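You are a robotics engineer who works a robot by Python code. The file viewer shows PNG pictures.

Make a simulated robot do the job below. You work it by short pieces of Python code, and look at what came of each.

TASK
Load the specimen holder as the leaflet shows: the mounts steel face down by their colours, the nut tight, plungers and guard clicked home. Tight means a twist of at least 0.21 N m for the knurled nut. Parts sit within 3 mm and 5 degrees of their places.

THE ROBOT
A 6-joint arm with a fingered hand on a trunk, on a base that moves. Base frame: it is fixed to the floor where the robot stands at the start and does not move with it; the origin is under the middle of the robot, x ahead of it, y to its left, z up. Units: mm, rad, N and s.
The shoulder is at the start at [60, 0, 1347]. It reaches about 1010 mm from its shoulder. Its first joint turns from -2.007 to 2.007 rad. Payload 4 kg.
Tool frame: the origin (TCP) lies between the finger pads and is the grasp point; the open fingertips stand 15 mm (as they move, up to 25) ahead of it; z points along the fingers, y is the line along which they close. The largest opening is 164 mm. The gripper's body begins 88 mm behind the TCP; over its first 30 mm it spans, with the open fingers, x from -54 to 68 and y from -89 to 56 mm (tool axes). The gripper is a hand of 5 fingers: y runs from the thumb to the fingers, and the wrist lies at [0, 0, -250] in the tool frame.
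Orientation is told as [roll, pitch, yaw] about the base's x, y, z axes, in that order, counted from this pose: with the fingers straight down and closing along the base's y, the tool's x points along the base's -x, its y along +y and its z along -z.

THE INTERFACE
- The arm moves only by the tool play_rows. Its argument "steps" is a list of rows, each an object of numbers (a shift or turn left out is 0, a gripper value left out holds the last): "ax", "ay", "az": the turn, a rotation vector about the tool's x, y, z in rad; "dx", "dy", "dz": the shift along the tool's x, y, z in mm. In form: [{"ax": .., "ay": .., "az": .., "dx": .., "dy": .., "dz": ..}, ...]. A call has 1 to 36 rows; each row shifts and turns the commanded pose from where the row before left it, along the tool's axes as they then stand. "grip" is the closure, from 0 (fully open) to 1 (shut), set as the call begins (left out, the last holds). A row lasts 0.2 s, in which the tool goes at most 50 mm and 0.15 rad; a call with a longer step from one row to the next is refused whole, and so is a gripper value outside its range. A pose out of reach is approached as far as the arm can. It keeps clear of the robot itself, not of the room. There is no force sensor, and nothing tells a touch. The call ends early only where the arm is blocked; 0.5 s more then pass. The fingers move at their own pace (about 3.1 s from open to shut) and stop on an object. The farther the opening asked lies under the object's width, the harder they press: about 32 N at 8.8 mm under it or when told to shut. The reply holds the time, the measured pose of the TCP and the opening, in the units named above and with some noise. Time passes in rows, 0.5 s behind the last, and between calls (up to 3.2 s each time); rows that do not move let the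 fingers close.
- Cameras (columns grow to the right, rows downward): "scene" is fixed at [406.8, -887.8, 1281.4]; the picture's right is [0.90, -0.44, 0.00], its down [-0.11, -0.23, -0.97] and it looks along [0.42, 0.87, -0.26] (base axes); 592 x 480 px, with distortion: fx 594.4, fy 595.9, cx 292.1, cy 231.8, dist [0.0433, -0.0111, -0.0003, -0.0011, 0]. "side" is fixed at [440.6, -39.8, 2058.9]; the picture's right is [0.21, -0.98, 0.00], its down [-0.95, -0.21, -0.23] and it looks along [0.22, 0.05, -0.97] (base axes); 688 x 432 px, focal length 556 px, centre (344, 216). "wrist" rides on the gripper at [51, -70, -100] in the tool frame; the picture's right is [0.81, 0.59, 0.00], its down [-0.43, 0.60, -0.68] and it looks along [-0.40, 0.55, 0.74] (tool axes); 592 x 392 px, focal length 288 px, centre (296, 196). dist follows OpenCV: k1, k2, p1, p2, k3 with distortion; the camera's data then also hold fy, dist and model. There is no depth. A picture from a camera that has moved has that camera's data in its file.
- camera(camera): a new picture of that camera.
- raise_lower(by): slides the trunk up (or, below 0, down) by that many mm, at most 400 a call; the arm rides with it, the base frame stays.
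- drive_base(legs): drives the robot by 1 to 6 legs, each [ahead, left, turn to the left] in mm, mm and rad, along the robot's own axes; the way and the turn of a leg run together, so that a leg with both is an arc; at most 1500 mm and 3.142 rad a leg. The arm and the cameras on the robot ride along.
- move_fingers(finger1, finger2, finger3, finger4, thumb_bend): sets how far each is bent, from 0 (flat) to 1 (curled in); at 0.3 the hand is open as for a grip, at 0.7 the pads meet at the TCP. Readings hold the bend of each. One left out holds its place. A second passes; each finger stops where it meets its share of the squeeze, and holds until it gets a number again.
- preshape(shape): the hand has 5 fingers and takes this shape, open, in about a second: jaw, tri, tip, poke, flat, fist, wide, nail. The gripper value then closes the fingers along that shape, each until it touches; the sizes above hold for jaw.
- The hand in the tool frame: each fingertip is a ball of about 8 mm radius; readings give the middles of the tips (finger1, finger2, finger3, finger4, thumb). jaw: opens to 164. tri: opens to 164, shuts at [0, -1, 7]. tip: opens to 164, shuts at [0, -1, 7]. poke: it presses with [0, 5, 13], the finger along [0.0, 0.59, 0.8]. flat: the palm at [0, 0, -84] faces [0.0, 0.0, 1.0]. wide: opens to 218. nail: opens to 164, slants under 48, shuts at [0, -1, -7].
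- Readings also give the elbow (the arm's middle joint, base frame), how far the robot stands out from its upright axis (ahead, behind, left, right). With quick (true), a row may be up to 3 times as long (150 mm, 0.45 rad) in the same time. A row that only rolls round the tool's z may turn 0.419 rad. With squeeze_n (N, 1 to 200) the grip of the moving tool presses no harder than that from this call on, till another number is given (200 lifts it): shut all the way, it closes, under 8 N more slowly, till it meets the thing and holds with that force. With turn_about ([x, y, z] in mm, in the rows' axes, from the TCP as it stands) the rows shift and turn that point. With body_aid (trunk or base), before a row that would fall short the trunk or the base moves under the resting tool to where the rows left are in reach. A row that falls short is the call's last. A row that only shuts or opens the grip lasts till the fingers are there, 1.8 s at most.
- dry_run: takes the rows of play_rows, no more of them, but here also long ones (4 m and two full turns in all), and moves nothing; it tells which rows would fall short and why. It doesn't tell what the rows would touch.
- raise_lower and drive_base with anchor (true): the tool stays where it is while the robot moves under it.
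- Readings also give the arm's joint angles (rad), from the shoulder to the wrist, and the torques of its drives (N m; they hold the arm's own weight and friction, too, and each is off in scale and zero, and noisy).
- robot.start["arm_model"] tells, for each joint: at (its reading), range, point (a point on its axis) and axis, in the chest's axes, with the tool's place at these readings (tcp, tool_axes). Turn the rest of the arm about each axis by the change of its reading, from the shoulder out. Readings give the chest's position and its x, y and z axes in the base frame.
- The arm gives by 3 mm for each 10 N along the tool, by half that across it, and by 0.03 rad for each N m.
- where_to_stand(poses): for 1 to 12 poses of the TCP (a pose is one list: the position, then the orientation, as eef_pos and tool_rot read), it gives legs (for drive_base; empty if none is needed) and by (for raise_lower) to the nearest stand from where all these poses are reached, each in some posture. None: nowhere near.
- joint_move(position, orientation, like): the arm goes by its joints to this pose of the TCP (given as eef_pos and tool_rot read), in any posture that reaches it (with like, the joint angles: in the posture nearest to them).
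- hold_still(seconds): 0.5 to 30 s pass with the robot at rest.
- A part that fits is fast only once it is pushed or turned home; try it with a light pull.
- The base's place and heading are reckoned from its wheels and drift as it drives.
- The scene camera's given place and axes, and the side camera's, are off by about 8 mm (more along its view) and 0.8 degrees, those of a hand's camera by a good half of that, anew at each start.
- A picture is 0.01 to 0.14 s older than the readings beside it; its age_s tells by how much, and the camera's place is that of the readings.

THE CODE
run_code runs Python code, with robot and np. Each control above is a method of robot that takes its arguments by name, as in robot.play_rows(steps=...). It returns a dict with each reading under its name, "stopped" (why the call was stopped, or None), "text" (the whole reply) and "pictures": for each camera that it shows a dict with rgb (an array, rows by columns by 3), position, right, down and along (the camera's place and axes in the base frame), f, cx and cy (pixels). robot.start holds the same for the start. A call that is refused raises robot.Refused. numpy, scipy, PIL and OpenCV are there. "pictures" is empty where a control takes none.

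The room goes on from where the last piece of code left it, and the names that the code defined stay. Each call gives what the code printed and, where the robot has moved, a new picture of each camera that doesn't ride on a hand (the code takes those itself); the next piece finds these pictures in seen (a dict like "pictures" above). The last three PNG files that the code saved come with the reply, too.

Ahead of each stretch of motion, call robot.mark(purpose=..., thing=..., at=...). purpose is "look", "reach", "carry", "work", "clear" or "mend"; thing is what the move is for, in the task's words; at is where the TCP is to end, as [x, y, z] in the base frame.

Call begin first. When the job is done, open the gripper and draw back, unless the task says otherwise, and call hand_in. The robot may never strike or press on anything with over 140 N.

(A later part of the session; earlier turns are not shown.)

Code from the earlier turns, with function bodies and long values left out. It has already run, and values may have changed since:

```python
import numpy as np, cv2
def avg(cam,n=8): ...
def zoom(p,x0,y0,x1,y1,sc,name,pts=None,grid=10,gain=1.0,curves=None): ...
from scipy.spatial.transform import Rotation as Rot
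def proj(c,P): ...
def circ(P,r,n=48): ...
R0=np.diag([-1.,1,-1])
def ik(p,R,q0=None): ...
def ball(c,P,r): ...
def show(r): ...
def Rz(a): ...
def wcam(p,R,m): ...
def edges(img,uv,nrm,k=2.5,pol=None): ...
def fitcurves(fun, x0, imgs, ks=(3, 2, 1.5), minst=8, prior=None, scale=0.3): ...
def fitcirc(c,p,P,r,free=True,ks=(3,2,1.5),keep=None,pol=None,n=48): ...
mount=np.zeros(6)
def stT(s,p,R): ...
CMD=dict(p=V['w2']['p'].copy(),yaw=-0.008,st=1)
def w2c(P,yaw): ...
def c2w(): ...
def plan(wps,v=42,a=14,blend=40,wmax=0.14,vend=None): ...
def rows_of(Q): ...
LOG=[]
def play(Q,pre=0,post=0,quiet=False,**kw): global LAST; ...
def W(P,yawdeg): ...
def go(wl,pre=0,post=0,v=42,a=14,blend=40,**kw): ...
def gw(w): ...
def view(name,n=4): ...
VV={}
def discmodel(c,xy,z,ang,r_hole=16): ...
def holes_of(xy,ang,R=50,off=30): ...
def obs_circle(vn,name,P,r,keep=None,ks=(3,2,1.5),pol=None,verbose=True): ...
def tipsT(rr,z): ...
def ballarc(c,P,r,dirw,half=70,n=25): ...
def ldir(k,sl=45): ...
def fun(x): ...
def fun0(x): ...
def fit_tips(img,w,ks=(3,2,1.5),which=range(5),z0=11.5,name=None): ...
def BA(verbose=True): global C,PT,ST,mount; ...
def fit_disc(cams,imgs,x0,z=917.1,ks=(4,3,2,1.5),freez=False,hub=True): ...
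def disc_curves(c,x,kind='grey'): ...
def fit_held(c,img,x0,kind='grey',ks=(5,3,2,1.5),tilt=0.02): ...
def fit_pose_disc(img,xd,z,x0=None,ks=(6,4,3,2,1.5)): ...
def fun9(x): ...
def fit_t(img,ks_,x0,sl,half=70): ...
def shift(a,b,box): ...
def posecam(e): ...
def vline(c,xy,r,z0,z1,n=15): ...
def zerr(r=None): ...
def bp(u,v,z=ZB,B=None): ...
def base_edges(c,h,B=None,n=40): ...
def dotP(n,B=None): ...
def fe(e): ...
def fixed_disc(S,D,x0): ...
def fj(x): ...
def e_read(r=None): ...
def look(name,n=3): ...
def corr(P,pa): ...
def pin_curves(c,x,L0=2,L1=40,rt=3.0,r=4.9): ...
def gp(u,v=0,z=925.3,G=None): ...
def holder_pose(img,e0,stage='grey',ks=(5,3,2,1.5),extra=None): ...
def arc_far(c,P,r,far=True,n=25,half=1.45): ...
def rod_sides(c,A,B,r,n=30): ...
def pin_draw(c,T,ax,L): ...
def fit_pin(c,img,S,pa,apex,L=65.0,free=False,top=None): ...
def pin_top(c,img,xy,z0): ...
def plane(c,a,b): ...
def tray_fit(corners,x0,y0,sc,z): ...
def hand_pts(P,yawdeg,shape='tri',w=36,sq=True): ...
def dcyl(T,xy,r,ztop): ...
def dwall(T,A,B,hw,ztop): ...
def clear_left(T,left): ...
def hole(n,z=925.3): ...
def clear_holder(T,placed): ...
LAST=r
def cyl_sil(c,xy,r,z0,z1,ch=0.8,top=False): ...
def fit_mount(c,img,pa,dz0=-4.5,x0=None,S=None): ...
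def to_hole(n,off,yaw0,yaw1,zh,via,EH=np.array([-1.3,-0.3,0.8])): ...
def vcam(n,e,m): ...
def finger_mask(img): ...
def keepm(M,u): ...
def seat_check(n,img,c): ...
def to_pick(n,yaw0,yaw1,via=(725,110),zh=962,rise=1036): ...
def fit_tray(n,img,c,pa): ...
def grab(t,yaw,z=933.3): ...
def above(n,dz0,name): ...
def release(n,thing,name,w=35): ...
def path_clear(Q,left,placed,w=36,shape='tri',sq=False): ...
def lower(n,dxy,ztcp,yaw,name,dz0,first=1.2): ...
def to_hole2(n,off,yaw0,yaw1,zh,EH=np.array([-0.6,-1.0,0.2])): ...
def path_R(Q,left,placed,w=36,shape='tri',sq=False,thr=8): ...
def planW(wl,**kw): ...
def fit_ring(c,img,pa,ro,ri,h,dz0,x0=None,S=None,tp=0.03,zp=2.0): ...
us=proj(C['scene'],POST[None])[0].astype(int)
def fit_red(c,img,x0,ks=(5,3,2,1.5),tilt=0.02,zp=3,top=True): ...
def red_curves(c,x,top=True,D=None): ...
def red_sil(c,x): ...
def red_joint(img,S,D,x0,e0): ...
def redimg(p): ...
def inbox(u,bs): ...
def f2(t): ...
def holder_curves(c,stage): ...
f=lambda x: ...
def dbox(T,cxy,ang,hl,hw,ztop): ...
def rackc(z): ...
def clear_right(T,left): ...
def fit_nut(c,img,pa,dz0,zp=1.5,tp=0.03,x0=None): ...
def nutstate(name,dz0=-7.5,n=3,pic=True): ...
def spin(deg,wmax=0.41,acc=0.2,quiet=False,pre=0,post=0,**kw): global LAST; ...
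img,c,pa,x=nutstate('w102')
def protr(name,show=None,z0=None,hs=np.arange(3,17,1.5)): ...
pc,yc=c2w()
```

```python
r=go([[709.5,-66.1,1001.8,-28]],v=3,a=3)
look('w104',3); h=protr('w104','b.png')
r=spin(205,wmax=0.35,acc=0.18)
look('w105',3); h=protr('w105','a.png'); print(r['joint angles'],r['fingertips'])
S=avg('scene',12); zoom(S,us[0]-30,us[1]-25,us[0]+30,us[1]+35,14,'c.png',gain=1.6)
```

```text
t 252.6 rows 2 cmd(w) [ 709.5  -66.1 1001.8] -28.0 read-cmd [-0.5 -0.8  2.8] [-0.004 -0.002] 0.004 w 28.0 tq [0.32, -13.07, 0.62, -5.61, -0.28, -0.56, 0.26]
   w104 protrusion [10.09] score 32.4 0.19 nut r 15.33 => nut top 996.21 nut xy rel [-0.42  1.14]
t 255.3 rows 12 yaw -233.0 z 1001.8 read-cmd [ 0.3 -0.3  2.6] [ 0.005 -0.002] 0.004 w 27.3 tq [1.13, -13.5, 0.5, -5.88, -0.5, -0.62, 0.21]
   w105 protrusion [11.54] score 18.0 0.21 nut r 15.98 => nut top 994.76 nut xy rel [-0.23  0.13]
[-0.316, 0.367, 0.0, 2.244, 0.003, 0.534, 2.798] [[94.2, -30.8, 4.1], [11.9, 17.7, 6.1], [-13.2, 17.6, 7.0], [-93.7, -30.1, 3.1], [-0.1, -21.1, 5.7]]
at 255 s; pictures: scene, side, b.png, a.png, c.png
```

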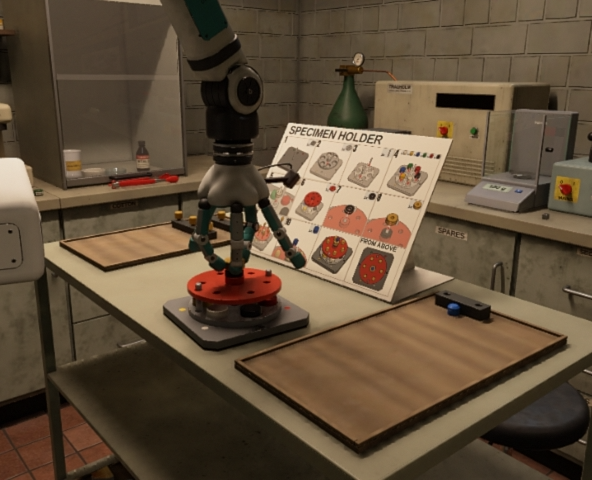

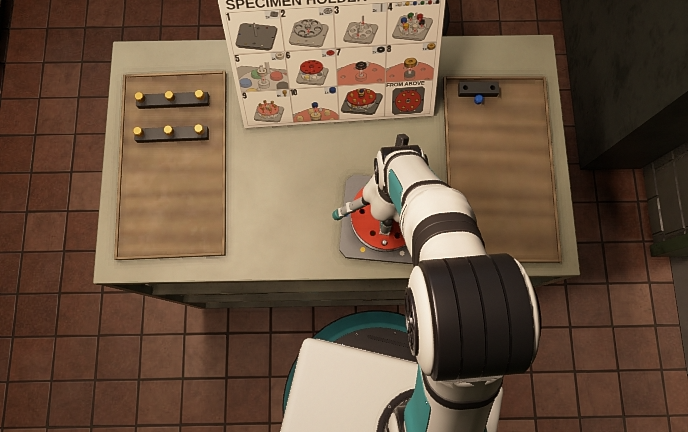

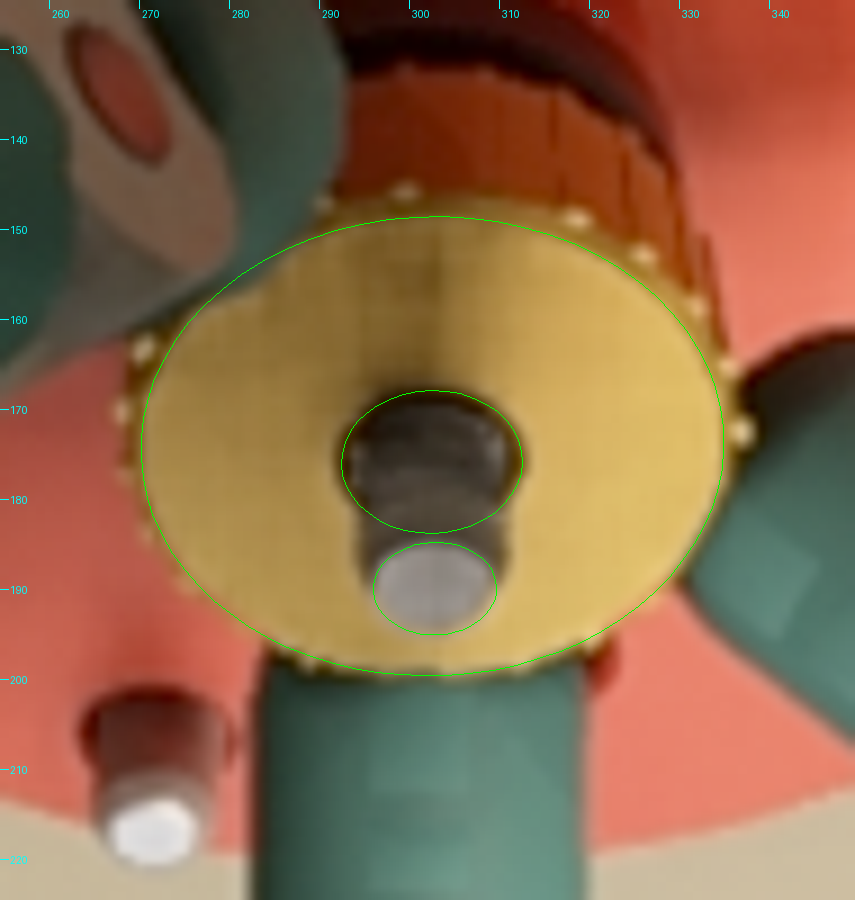

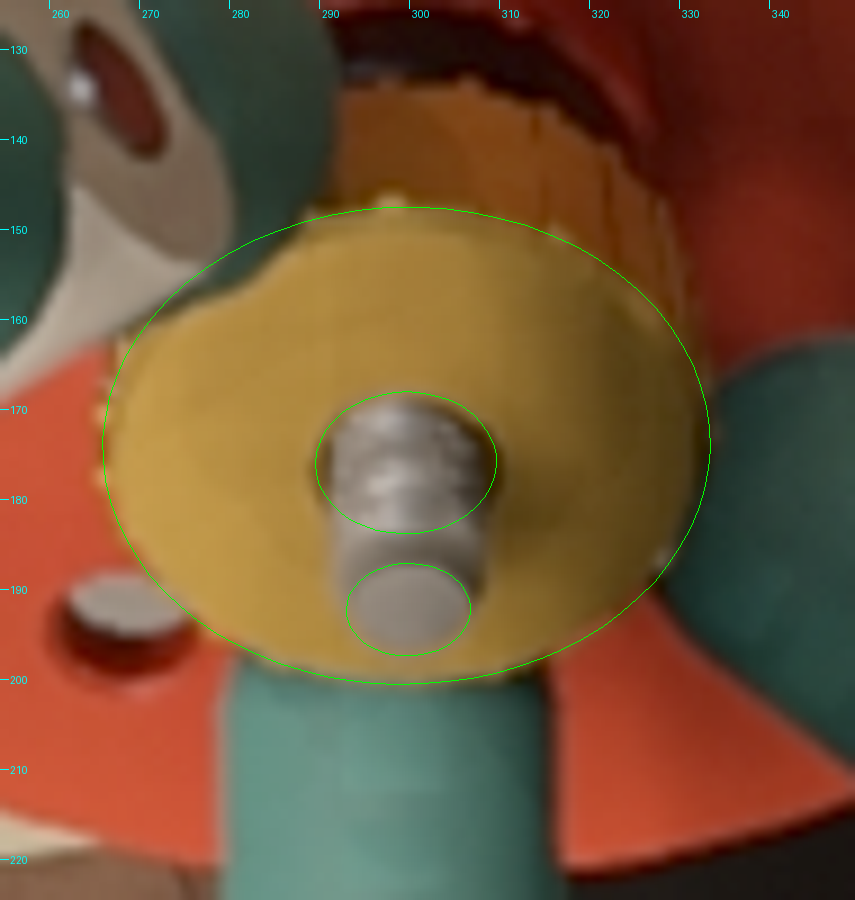

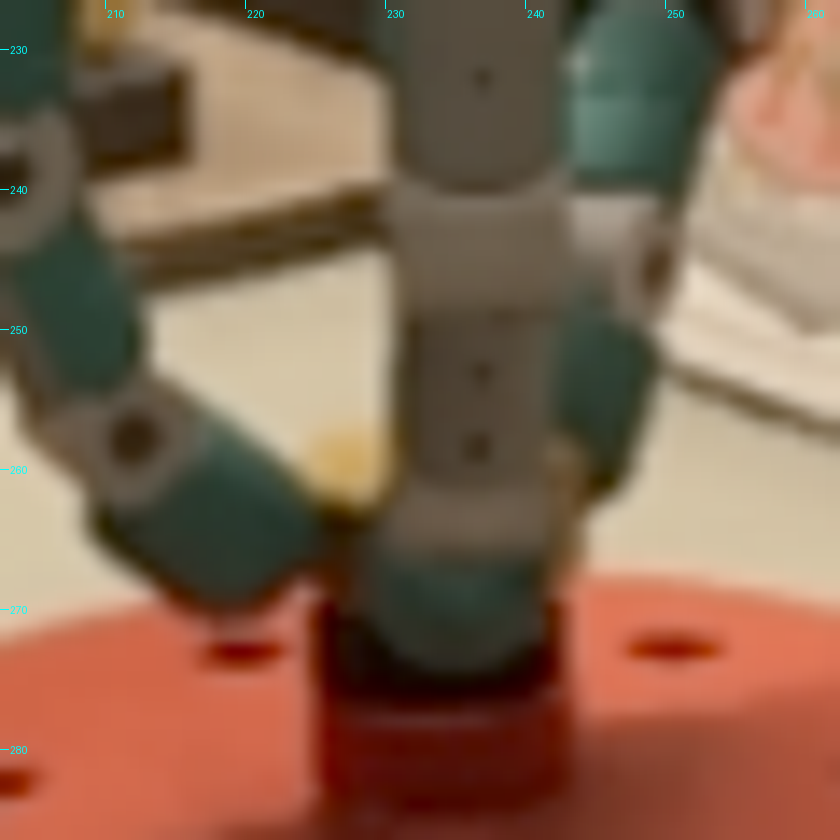

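```python
def spin_rows(deg,wmax=0.41,acc=0.2):
    L=np.radians(abs(deg)); n=1
    while True:
        i=np.arange(n); vv=np.minimum(wmax,np.minimum(acc*(i+0.8),acc*(n-i-0.2)))
        if vv.sum()>=L: break
        n+=1
    return vv/vv.sum()*L*np.sign(deg)
def rewind(Pw,deg,w=39):
    cur=np.r_[CMD['p'],CMD['yaw']]; p=w2c(Pw,0)[0]
    Q=[cur,np.r_[p,cur[3]+0.1]]; y=cur[3]+0.1
    for v in spin_rows(deg-np.degrees(0.1)):
        y+=v; Q.append(np.r_[p,y])
    return play(Q,grip=gw(w))
r=rewind(np.array([709.2,-66.2,1000.2]),325)
look('w106',3); h=protr('w106','b.png',z0=994.8); print(r['joint angles'])
r=spin(325,wmax=0.38,acc=0.18,pre=3,grip=1.0,squeeze_n=10)
look('w107',3); h=protr('w107','a.png'); print(r['joint angles'],r['fingertips'])
S=avg('scene',12); zoom(S,us[0]-30,us[1]-25,us[0]+30,us[1]+35,14,'c.png',gain=1.6)
```

```text
t 260.2 rows 18 cmd(w) [ 709.2  -66.2 1000.2] 92.0 read-cmd [-2.3 -1.2  0.5] [0.002 0.   ] 0.002 w 38.3 tq [0.79, -14.04, 0.48, -5.46, -0.18, -0.08, 0.2]
   w106 protrusion [11.39] score 31.1 0.27 nut r 16.17 => nut top 994.91 nut xy rel [0.12 0.34]
[-0.318, 0.372, 0.0, 2.253, 0.002, 0.518, -2.866]
t 265.0 rows 17 yaw -233.0 z 1000.2 read-cmd [-2.2 -1.7 -0.1] [ 0.001 -0.004] -0.003 w 25.1 tq [0.21, -15.24, 0.53, -4.49, 0.02, 0.42, 0.24]
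   w107 protrusion [13.06] score 17.1 0.19 nut r 16.54 => nut top 993.24 nut xy rel [-2.58  1.35]
[-0.312, 0.374, 0.0, 2.251, 0.007, 0.518, 2.8] [[94.9, -31.0, 2.7], [11.8, 16.1, 7.0], [-13.2, 17.5, 7.0], [-89.3, -28.8, 5.0], [0.8, -21.2, 6.7]]
at 265 s; pictures: scene, side, b.png, a.png, c.png
```

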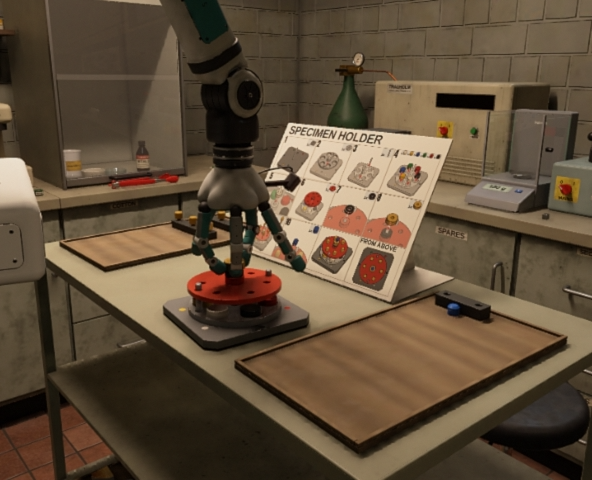

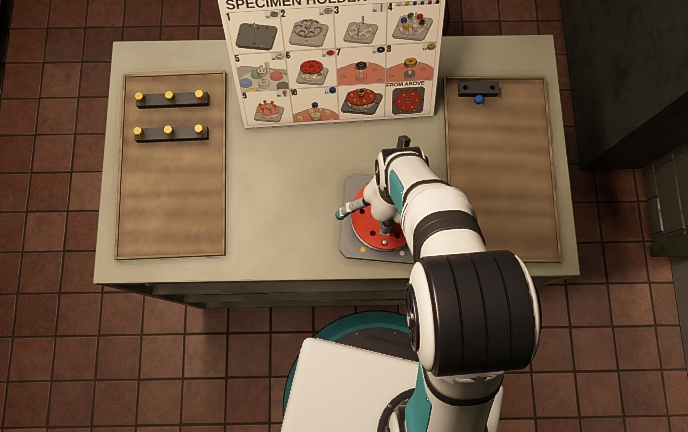

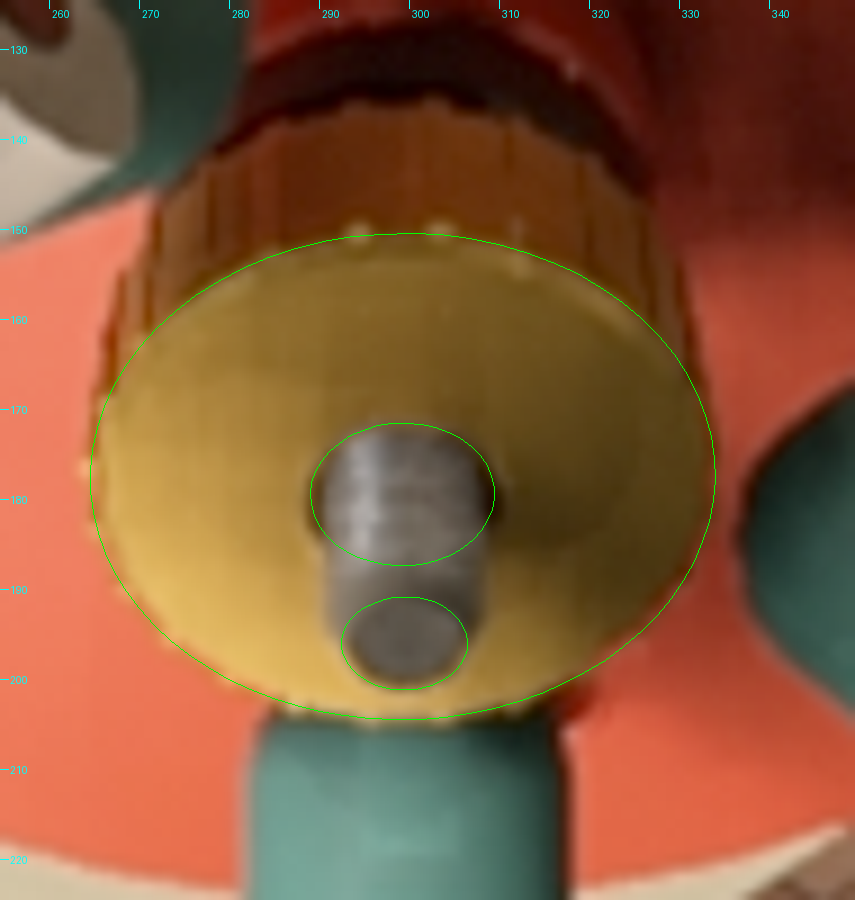

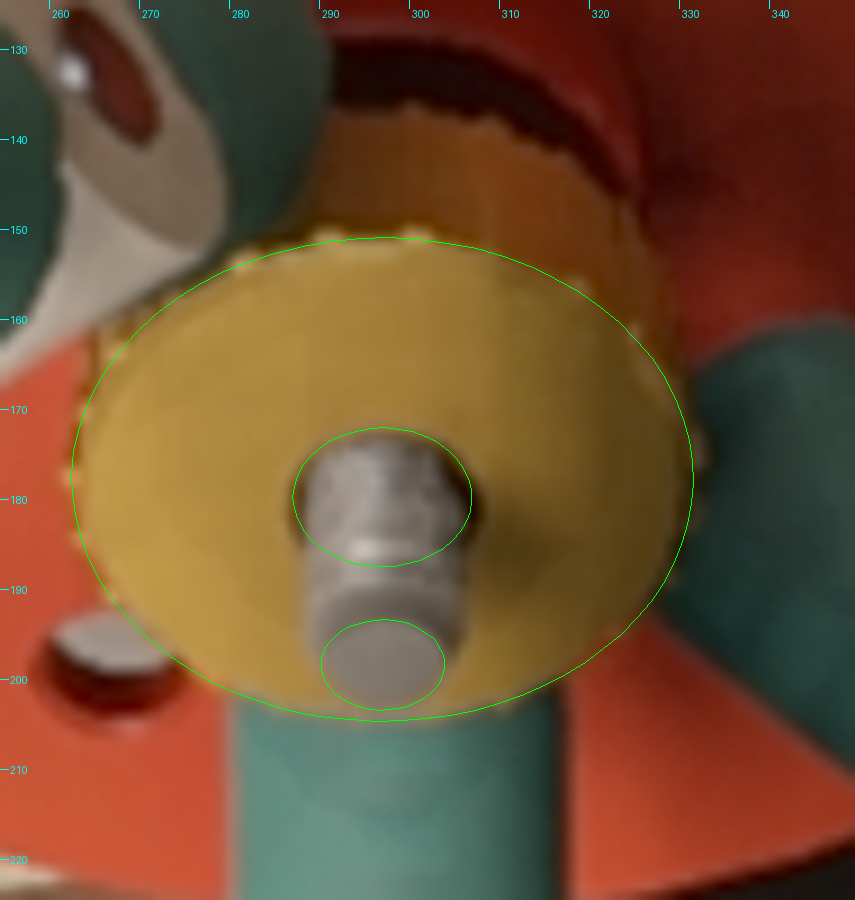

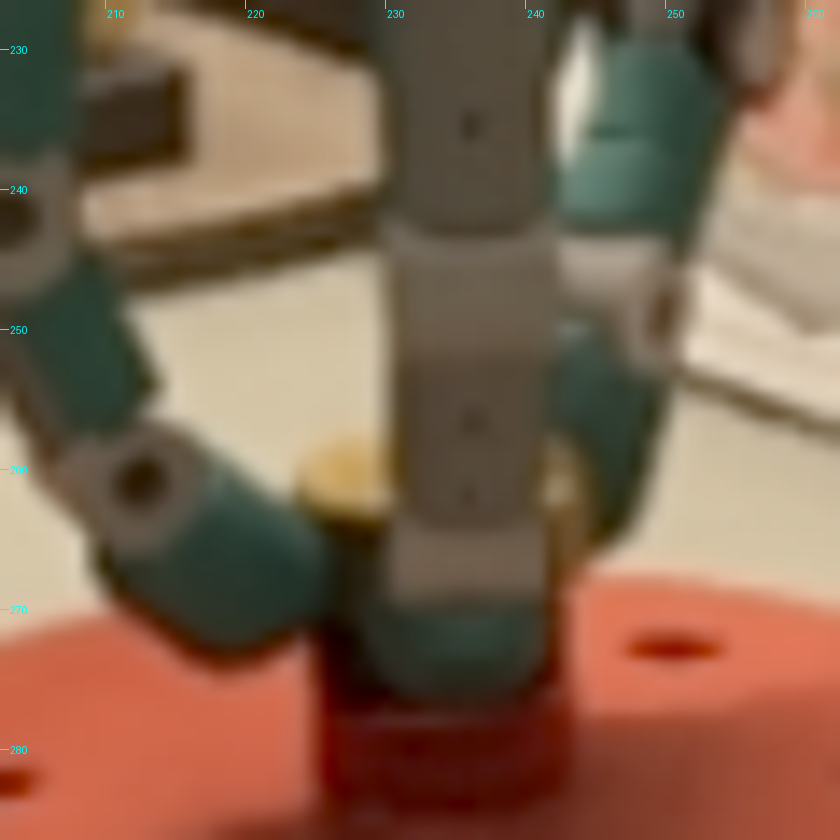

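```python
def tq7(n=8):
    L=[robot.camera(camera='wrist')['joint torques'] for i in range(n)]; return np.mean(L,0).round(3)
try: print('loaded',tq7())
except Exception as ex: print(ex)
r=rewind(np.array([709.6,-66.0,999.0]),325)
look('w108',3); h=protr('w108','b.png',z0=993.4)
try: print('free',tq7())
except Exception as ex: print(ex)
r=spin(165,wmax=0.38,acc=0.18,pre=3,grip=1.0,squeeze_n=10)
look('w109',3); h=protr('w109','a.png',z0=992.8)
try: print('loaded',tq7())
except Exception as ex: print(ex)
S=avg('scene',12); zoom(S,us[0]-30,us[1]-25,us[0]+30,us[1]+35,14,'c.png',gain=1.6)
```

```text
'joint torques'
t 269.9 rows 18 cmd(w) [709.6 -66.  999. ] 92.0 read-cmd [-1.5 -3.1  1.8] [0.002 0.003] -0.0 w 39.9 tq [0.64, -13.92, 0.4, -5.49, -0.15, -0.09, 0.23]
   w108 protrusion [12.38] score 29.3 0.18 nut r 16.22 => nut top 993.92 nut xy rel [-0.03  0.64]
'joint torques'
t 273.3 rows 10 yaw -73.0 z 999.0 read-cmd [-1.3 -1.3  0.8] [-0.008 -0.001] -0.0 w 25.9 tq [0.52, -14.56, 0.45, -6.37, -0.27, -0.46, 0.19]
   w109 protrusion [13.47] score 12.0 0.2 nut r 16.28 => nut top 992.83 nut xy rel [ 0.32 -0.18]
'joint torques'
at 273 s; pictures: scene, side, b.png, a.png, c.png
```

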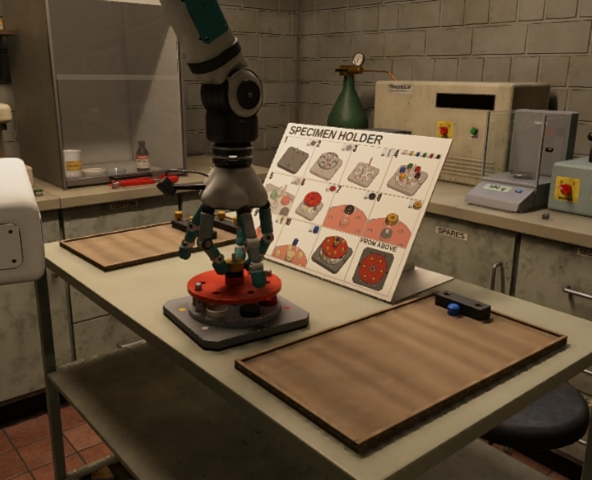

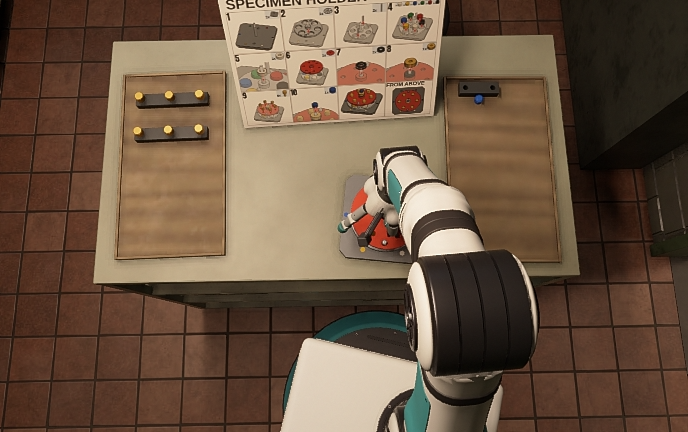

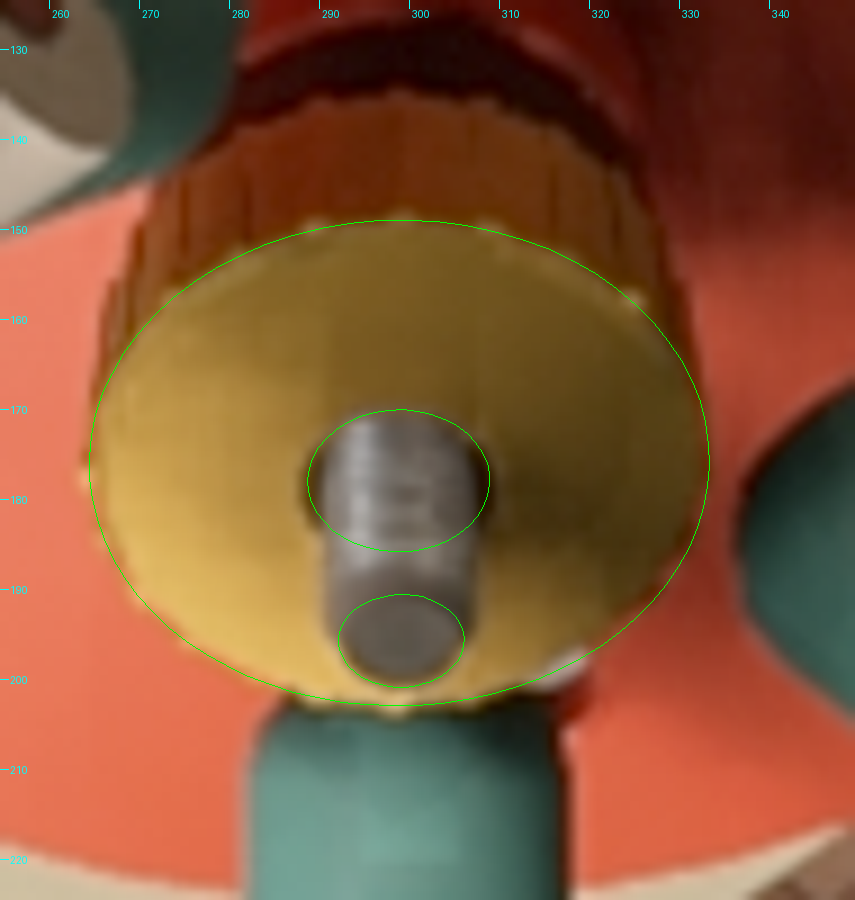

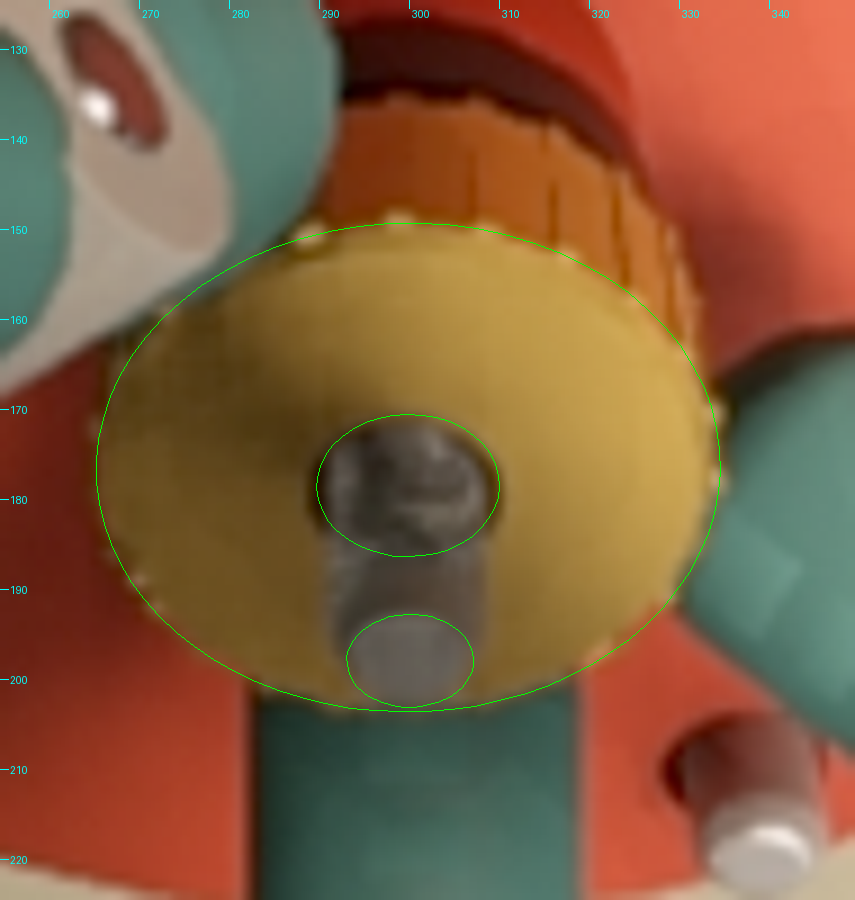

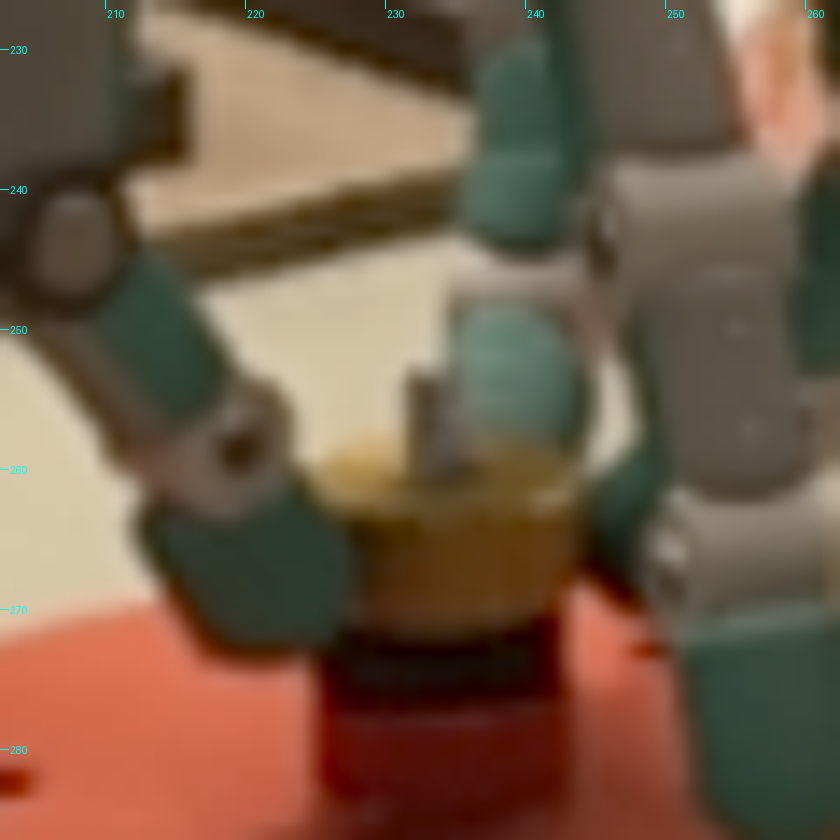

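```python
r=spin(160,wmax=0.3,acc=0.15)
look('w110',3); h=protr('w110','a.png',z0=992.3); print(r['fingertips'])
S=avg('scene',12); zoom(S,us[0]-30,us[1]-25,us[0]+30,us[1]+35,14,'c.png',gain=1.6)
```

```text
t 275.9 rows 11 yaw -233.0 z 999.0 read-cmd [-1.8 -1.4 -0.2] [-0.001  0.001] -0.002 w 26.6 tq [1.28, -14.26, 0.6, -6.39, -0.22, -0.47, 0.21]
   w110 protrusion [5.12] score 13.8 0.34 nut r 16.12 => nut top 1001.18 nut xy rel [-1.05  0.98]
[[90.2, -28.6, 5.1], [12.3, 17.7, 6.5], [-14.5, 17.9, 7.1], [-96.0, -31.5, 2.0], [0.1, -20.4, 7.8]]
at 276 s; pictures: scene, side, a.png, c.png
```

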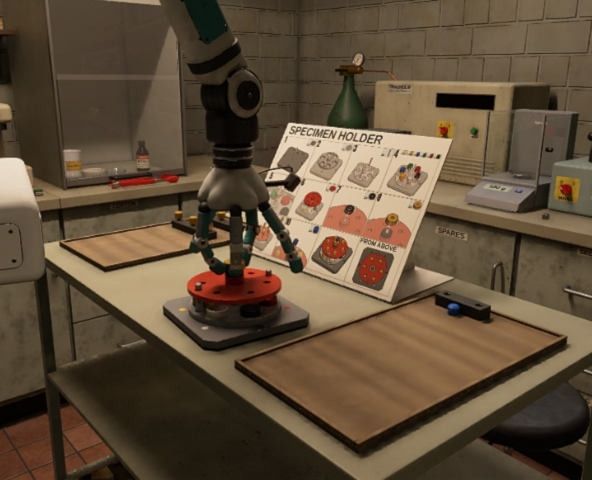

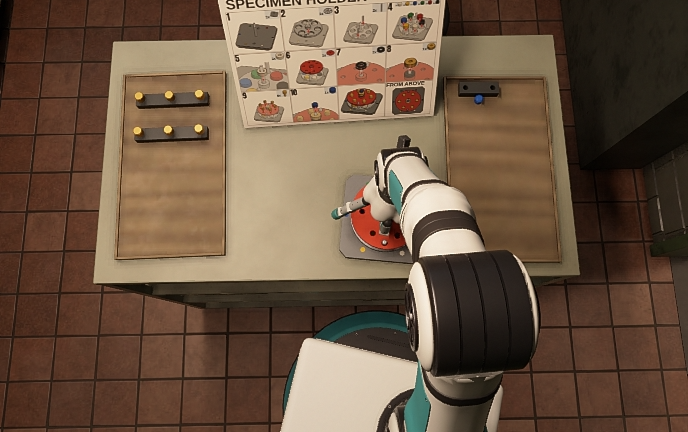

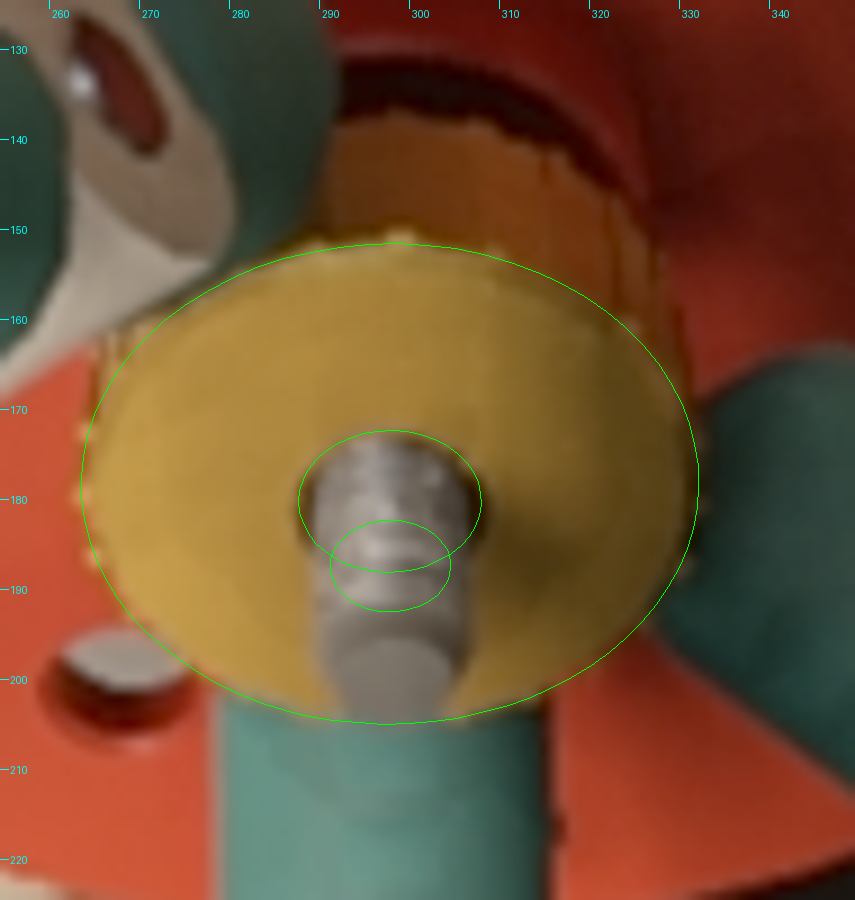

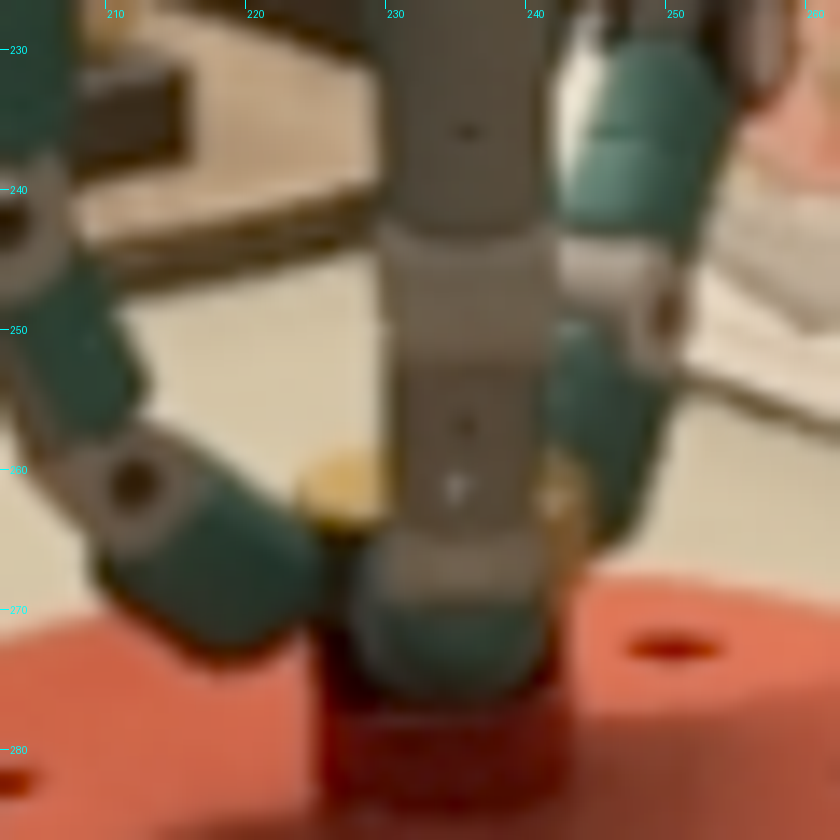

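```python
r=rewind(np.array([709.6,-66.0,998.0]),325)
look('w111',3); h=protr('w111','b.png',z0=992.3,hs=[13,14,15,16])
r=spin(110,wmax=0.35,acc=0.18,pre=3,grip=1.0,squeeze_n=10)
look('w112',3); h=protr('w112','a.png',z0=992.0,hs=[13,14,15,16])
if r['joint torques'][6]<0.3:
    r=spin(110,wmax=0.3,acc=0.15)
    look('w113',3); h=protr('w113','c.png',z0=991.7,hs=[13,14,15,16])
```

```text
t 280.7 rows 18 cmd(w) [709.6 -66.  998. ] 92.0 read-cmd [-1.  -1.1 -0.1] [ 0.003 -0.002] -0.001 w 38.6 tq [0.09, -14.34, 0.47, -5.41, -0.03, -0.14, 0.2]
   w111 protrusion [13.8] score 16.8 0.25 nut r 16.27 => nut top 992.5 nut xy rel [-1.32  0.32]
t 283.7 rows 7 yaw -18.0 z 998.0 read-cmd [-1.5 -1.2 -0.5] [-0.007  0.003] -0.003 w 25.6 tq [0.44, -16.72, 0.49, -7.0, 0.04, -0.75, 0.2]
   w112 protrusion [13.61] score 38.3 0.14 nut r 15.51 => nut top 992.69 nut xy rel [0.4  1.15]
t 285.7 rows 8 yaw -128.0 z 998.0 read-cmd [-2.5 -0.6 -1. ] [-0.006 -0.007] -0.006 w 26.0 tq [1.94, -16.32, 0.53, -6.53, -0.37, -0.51, 0.16]
   w113 protrusion [14.61] score 17.1 0.08 nut r 16.22 => nut top 991.69 nut xy rel [ 0.15 -0.44]
at 286 s; pictures: scene, side, b.png, a.png, c.png
```

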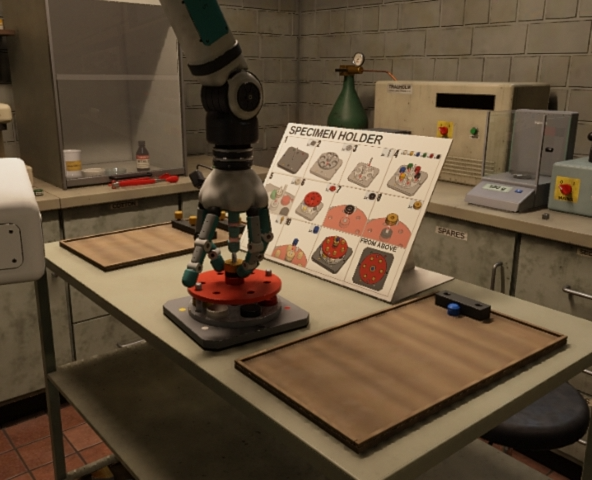

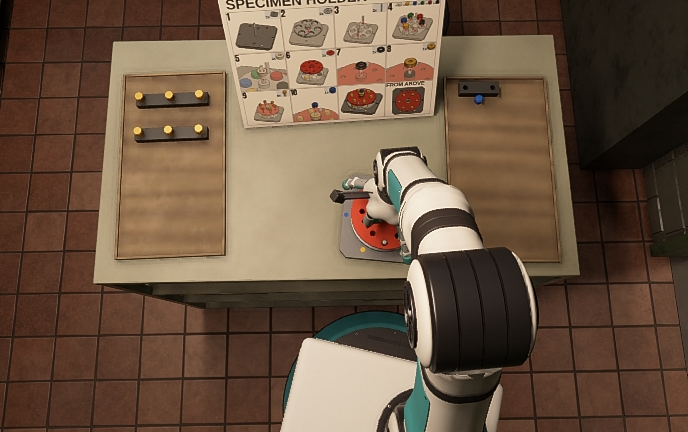

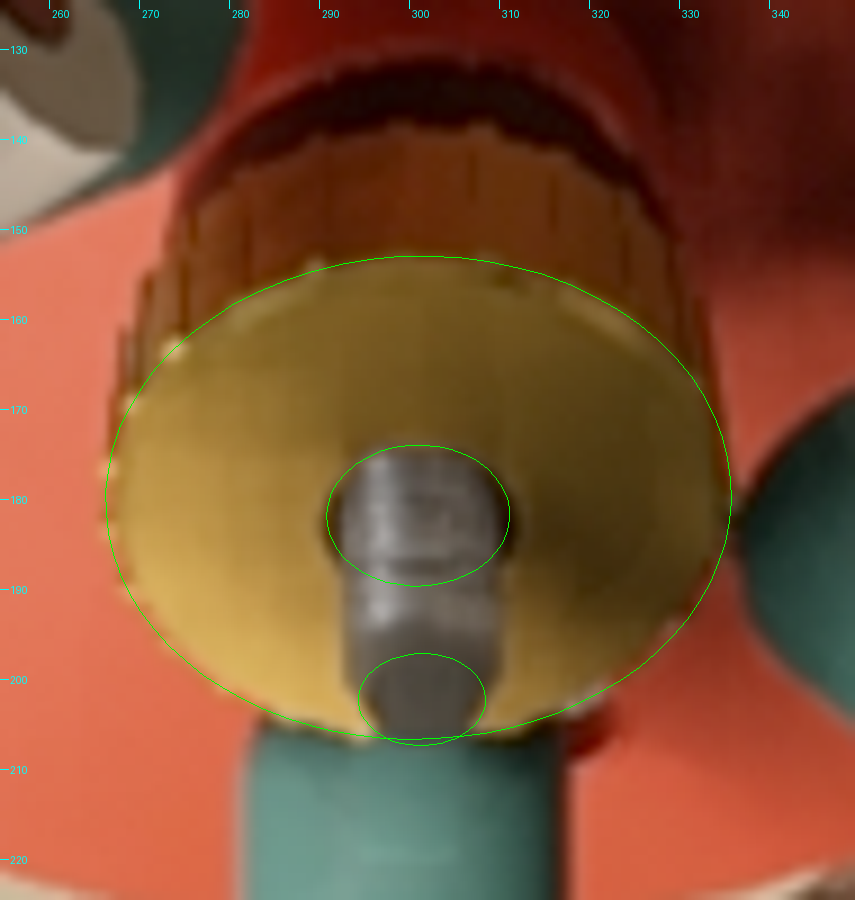

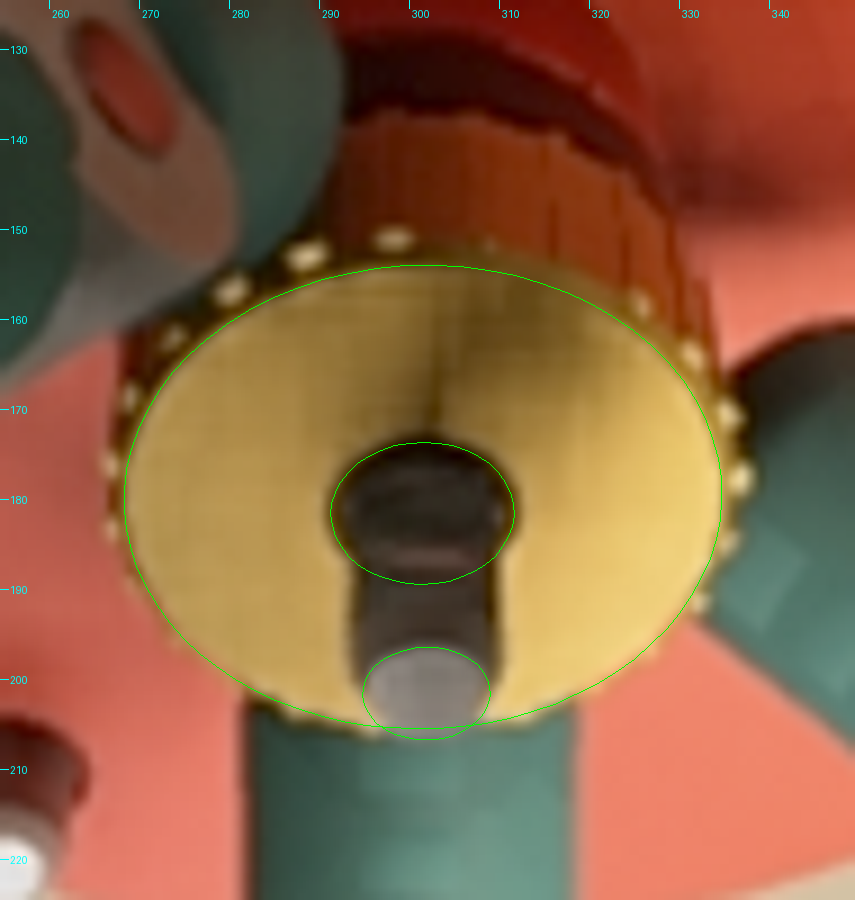

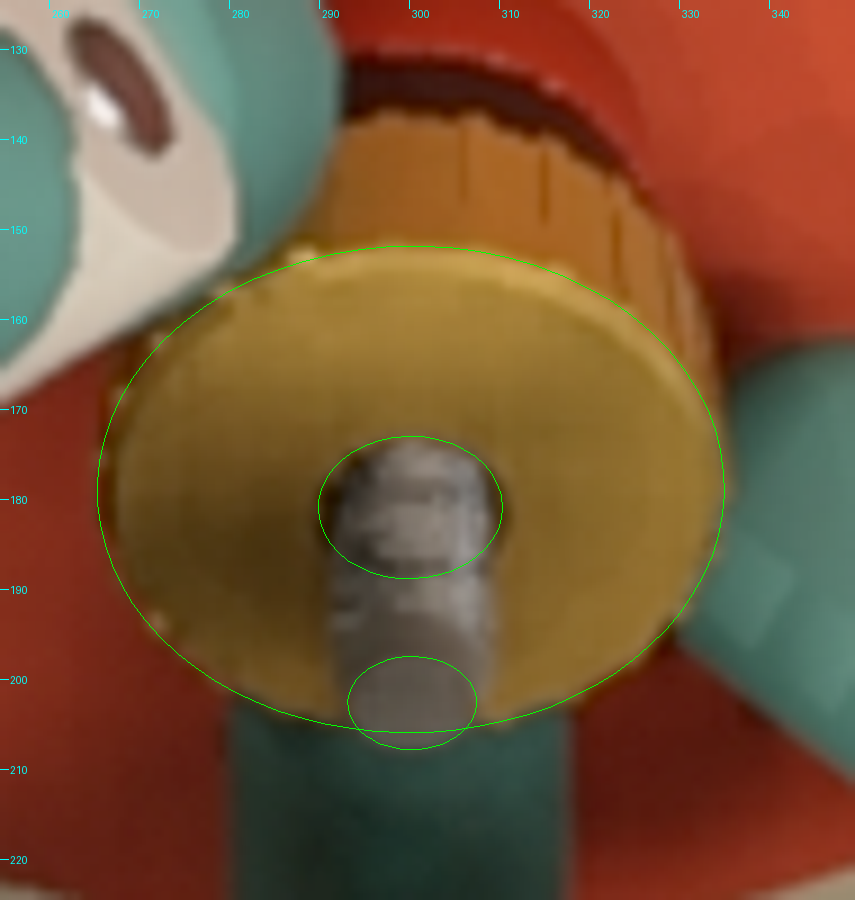

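```python
r=go([[709.6,-66.3,996.8,-135]],v=3,a=3)
r=spin(100,wmax=0.3,acc=0.15)
look('w114',3); h=protr('w114','a.png',z0=991.4,hs=[13,14,15,16]); print(r['joint angles'])
```

```text
t 286.5 rows 2 cmd(w) [709.6 -66.3 996.8] -135.0 read-cmd [-2.2 -0.7 -0.1] [-0.005 -0.007] -0.008 w 26.0 tq [3.04, -15.3, 0.53, -7.03, -0.83, -0.83, 0.28]
t 288.5 rows 8 yaw -235.0 z 996.8 read-cmd [-0.1  0.  -0.2] [ 0.004 -0.003] -0.011 w 26.9 tq [2.0, -16.41, 0.48, -6.57, -0.48, -0.63, 0.21]
   w114 protrusion [14.99] score 11.5 0.21 nut r 16.22 => nut top 991.31 nut xy rel [-1.85 -0.06]
[-0.314, 0.387, 0.0, 2.243, 0.005, 0.515, 2.847]
at 288 s; pictures: scene, side, a.png
```

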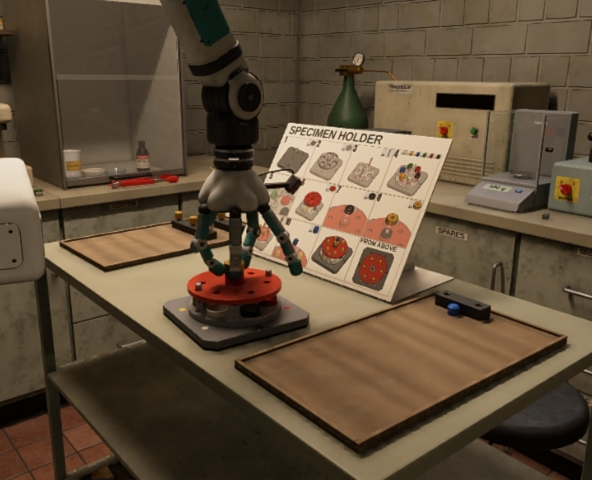

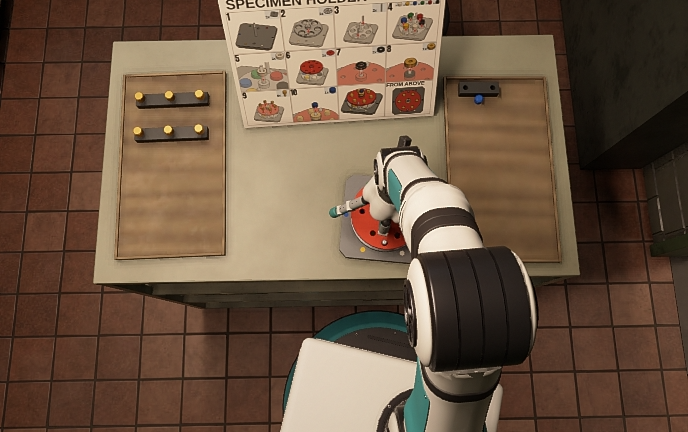

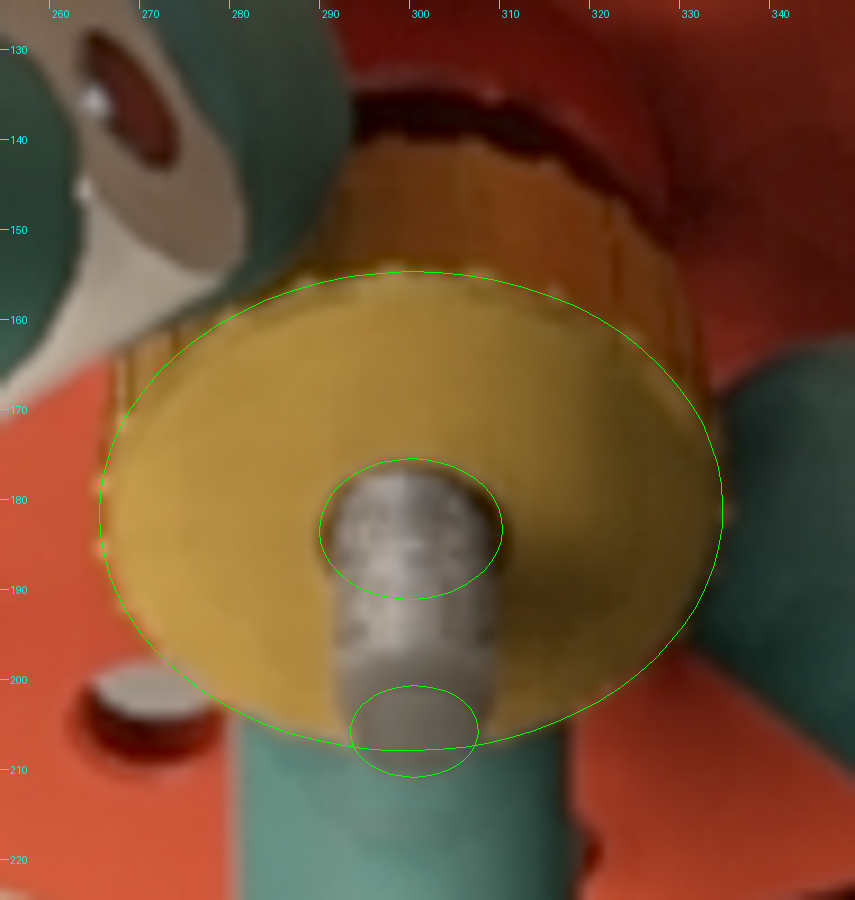

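```python
r=rewind(np.array([709.3,-66.3,996.8]),327)
look('w115',3); h=protr('w115','b.png',z0=991.3,hs=[13,14,15,16])
r=spin(80,wmax=0.3,acc=0.15,pre=3,grip=1.0,squeeze_n=10)
look('w116',3); h=protr('w116','a.png',z0=991.1,hs=[14,15,16])
if abs(r['joint torques'][6]-0.19)<0.1:
    r=spin(80,wmax=0.3,acc=0.15)
    look('w117',3); h=protr('w117','c.png',z0=990.8,hs=[14,15,16,17])
```

```text
t 293.3 rows 18 cmd(w) [709.3 -66.3 996.8] 92.0 read-cmd [-2.1 -0.4  0.5] [0.003 0.002] -0.001 w 38.5 tq [0.52, -14.56, 0.47, -5.01, -0.05, -0.25, 0.23]
   w115 protrusion [14.94] score 13.2 0.23 nut r 16.22 => nut top 991.36 nut xy rel [0.   0.73]
t 296.1 rows 7 yaw 12.0 z 996.8 read-cmd [-1.1 -0.1 -0.5] [-0.002  0.006] -0.008 w 26.9 tq [2.25, -14.17, 0.53, -5.65, -0.56, -0.04, 0.24]
   w116 protrusion [15.16] score 21.9 0.24 nut r 16.06 => nut top 991.14 nut xy rel [-0.48  0.39]
t 297.9 rows 7 yaw -68.0 z 996.8 read-cmd [-1.6 -0.5 -0.2] [-0.003  0.004] -0.001 w 27.3 tq [1.2, -14.09, 0.59, -5.38, -0.3, -0.04, 0.28]
   w117 protrusion [15.43] score 24.1 0.2 nut r 16.3 => nut top 990.87 nut xy rel [0.12 1.36]
at 298 s; pictures: scene, side, b.png, a.png, c.png
```

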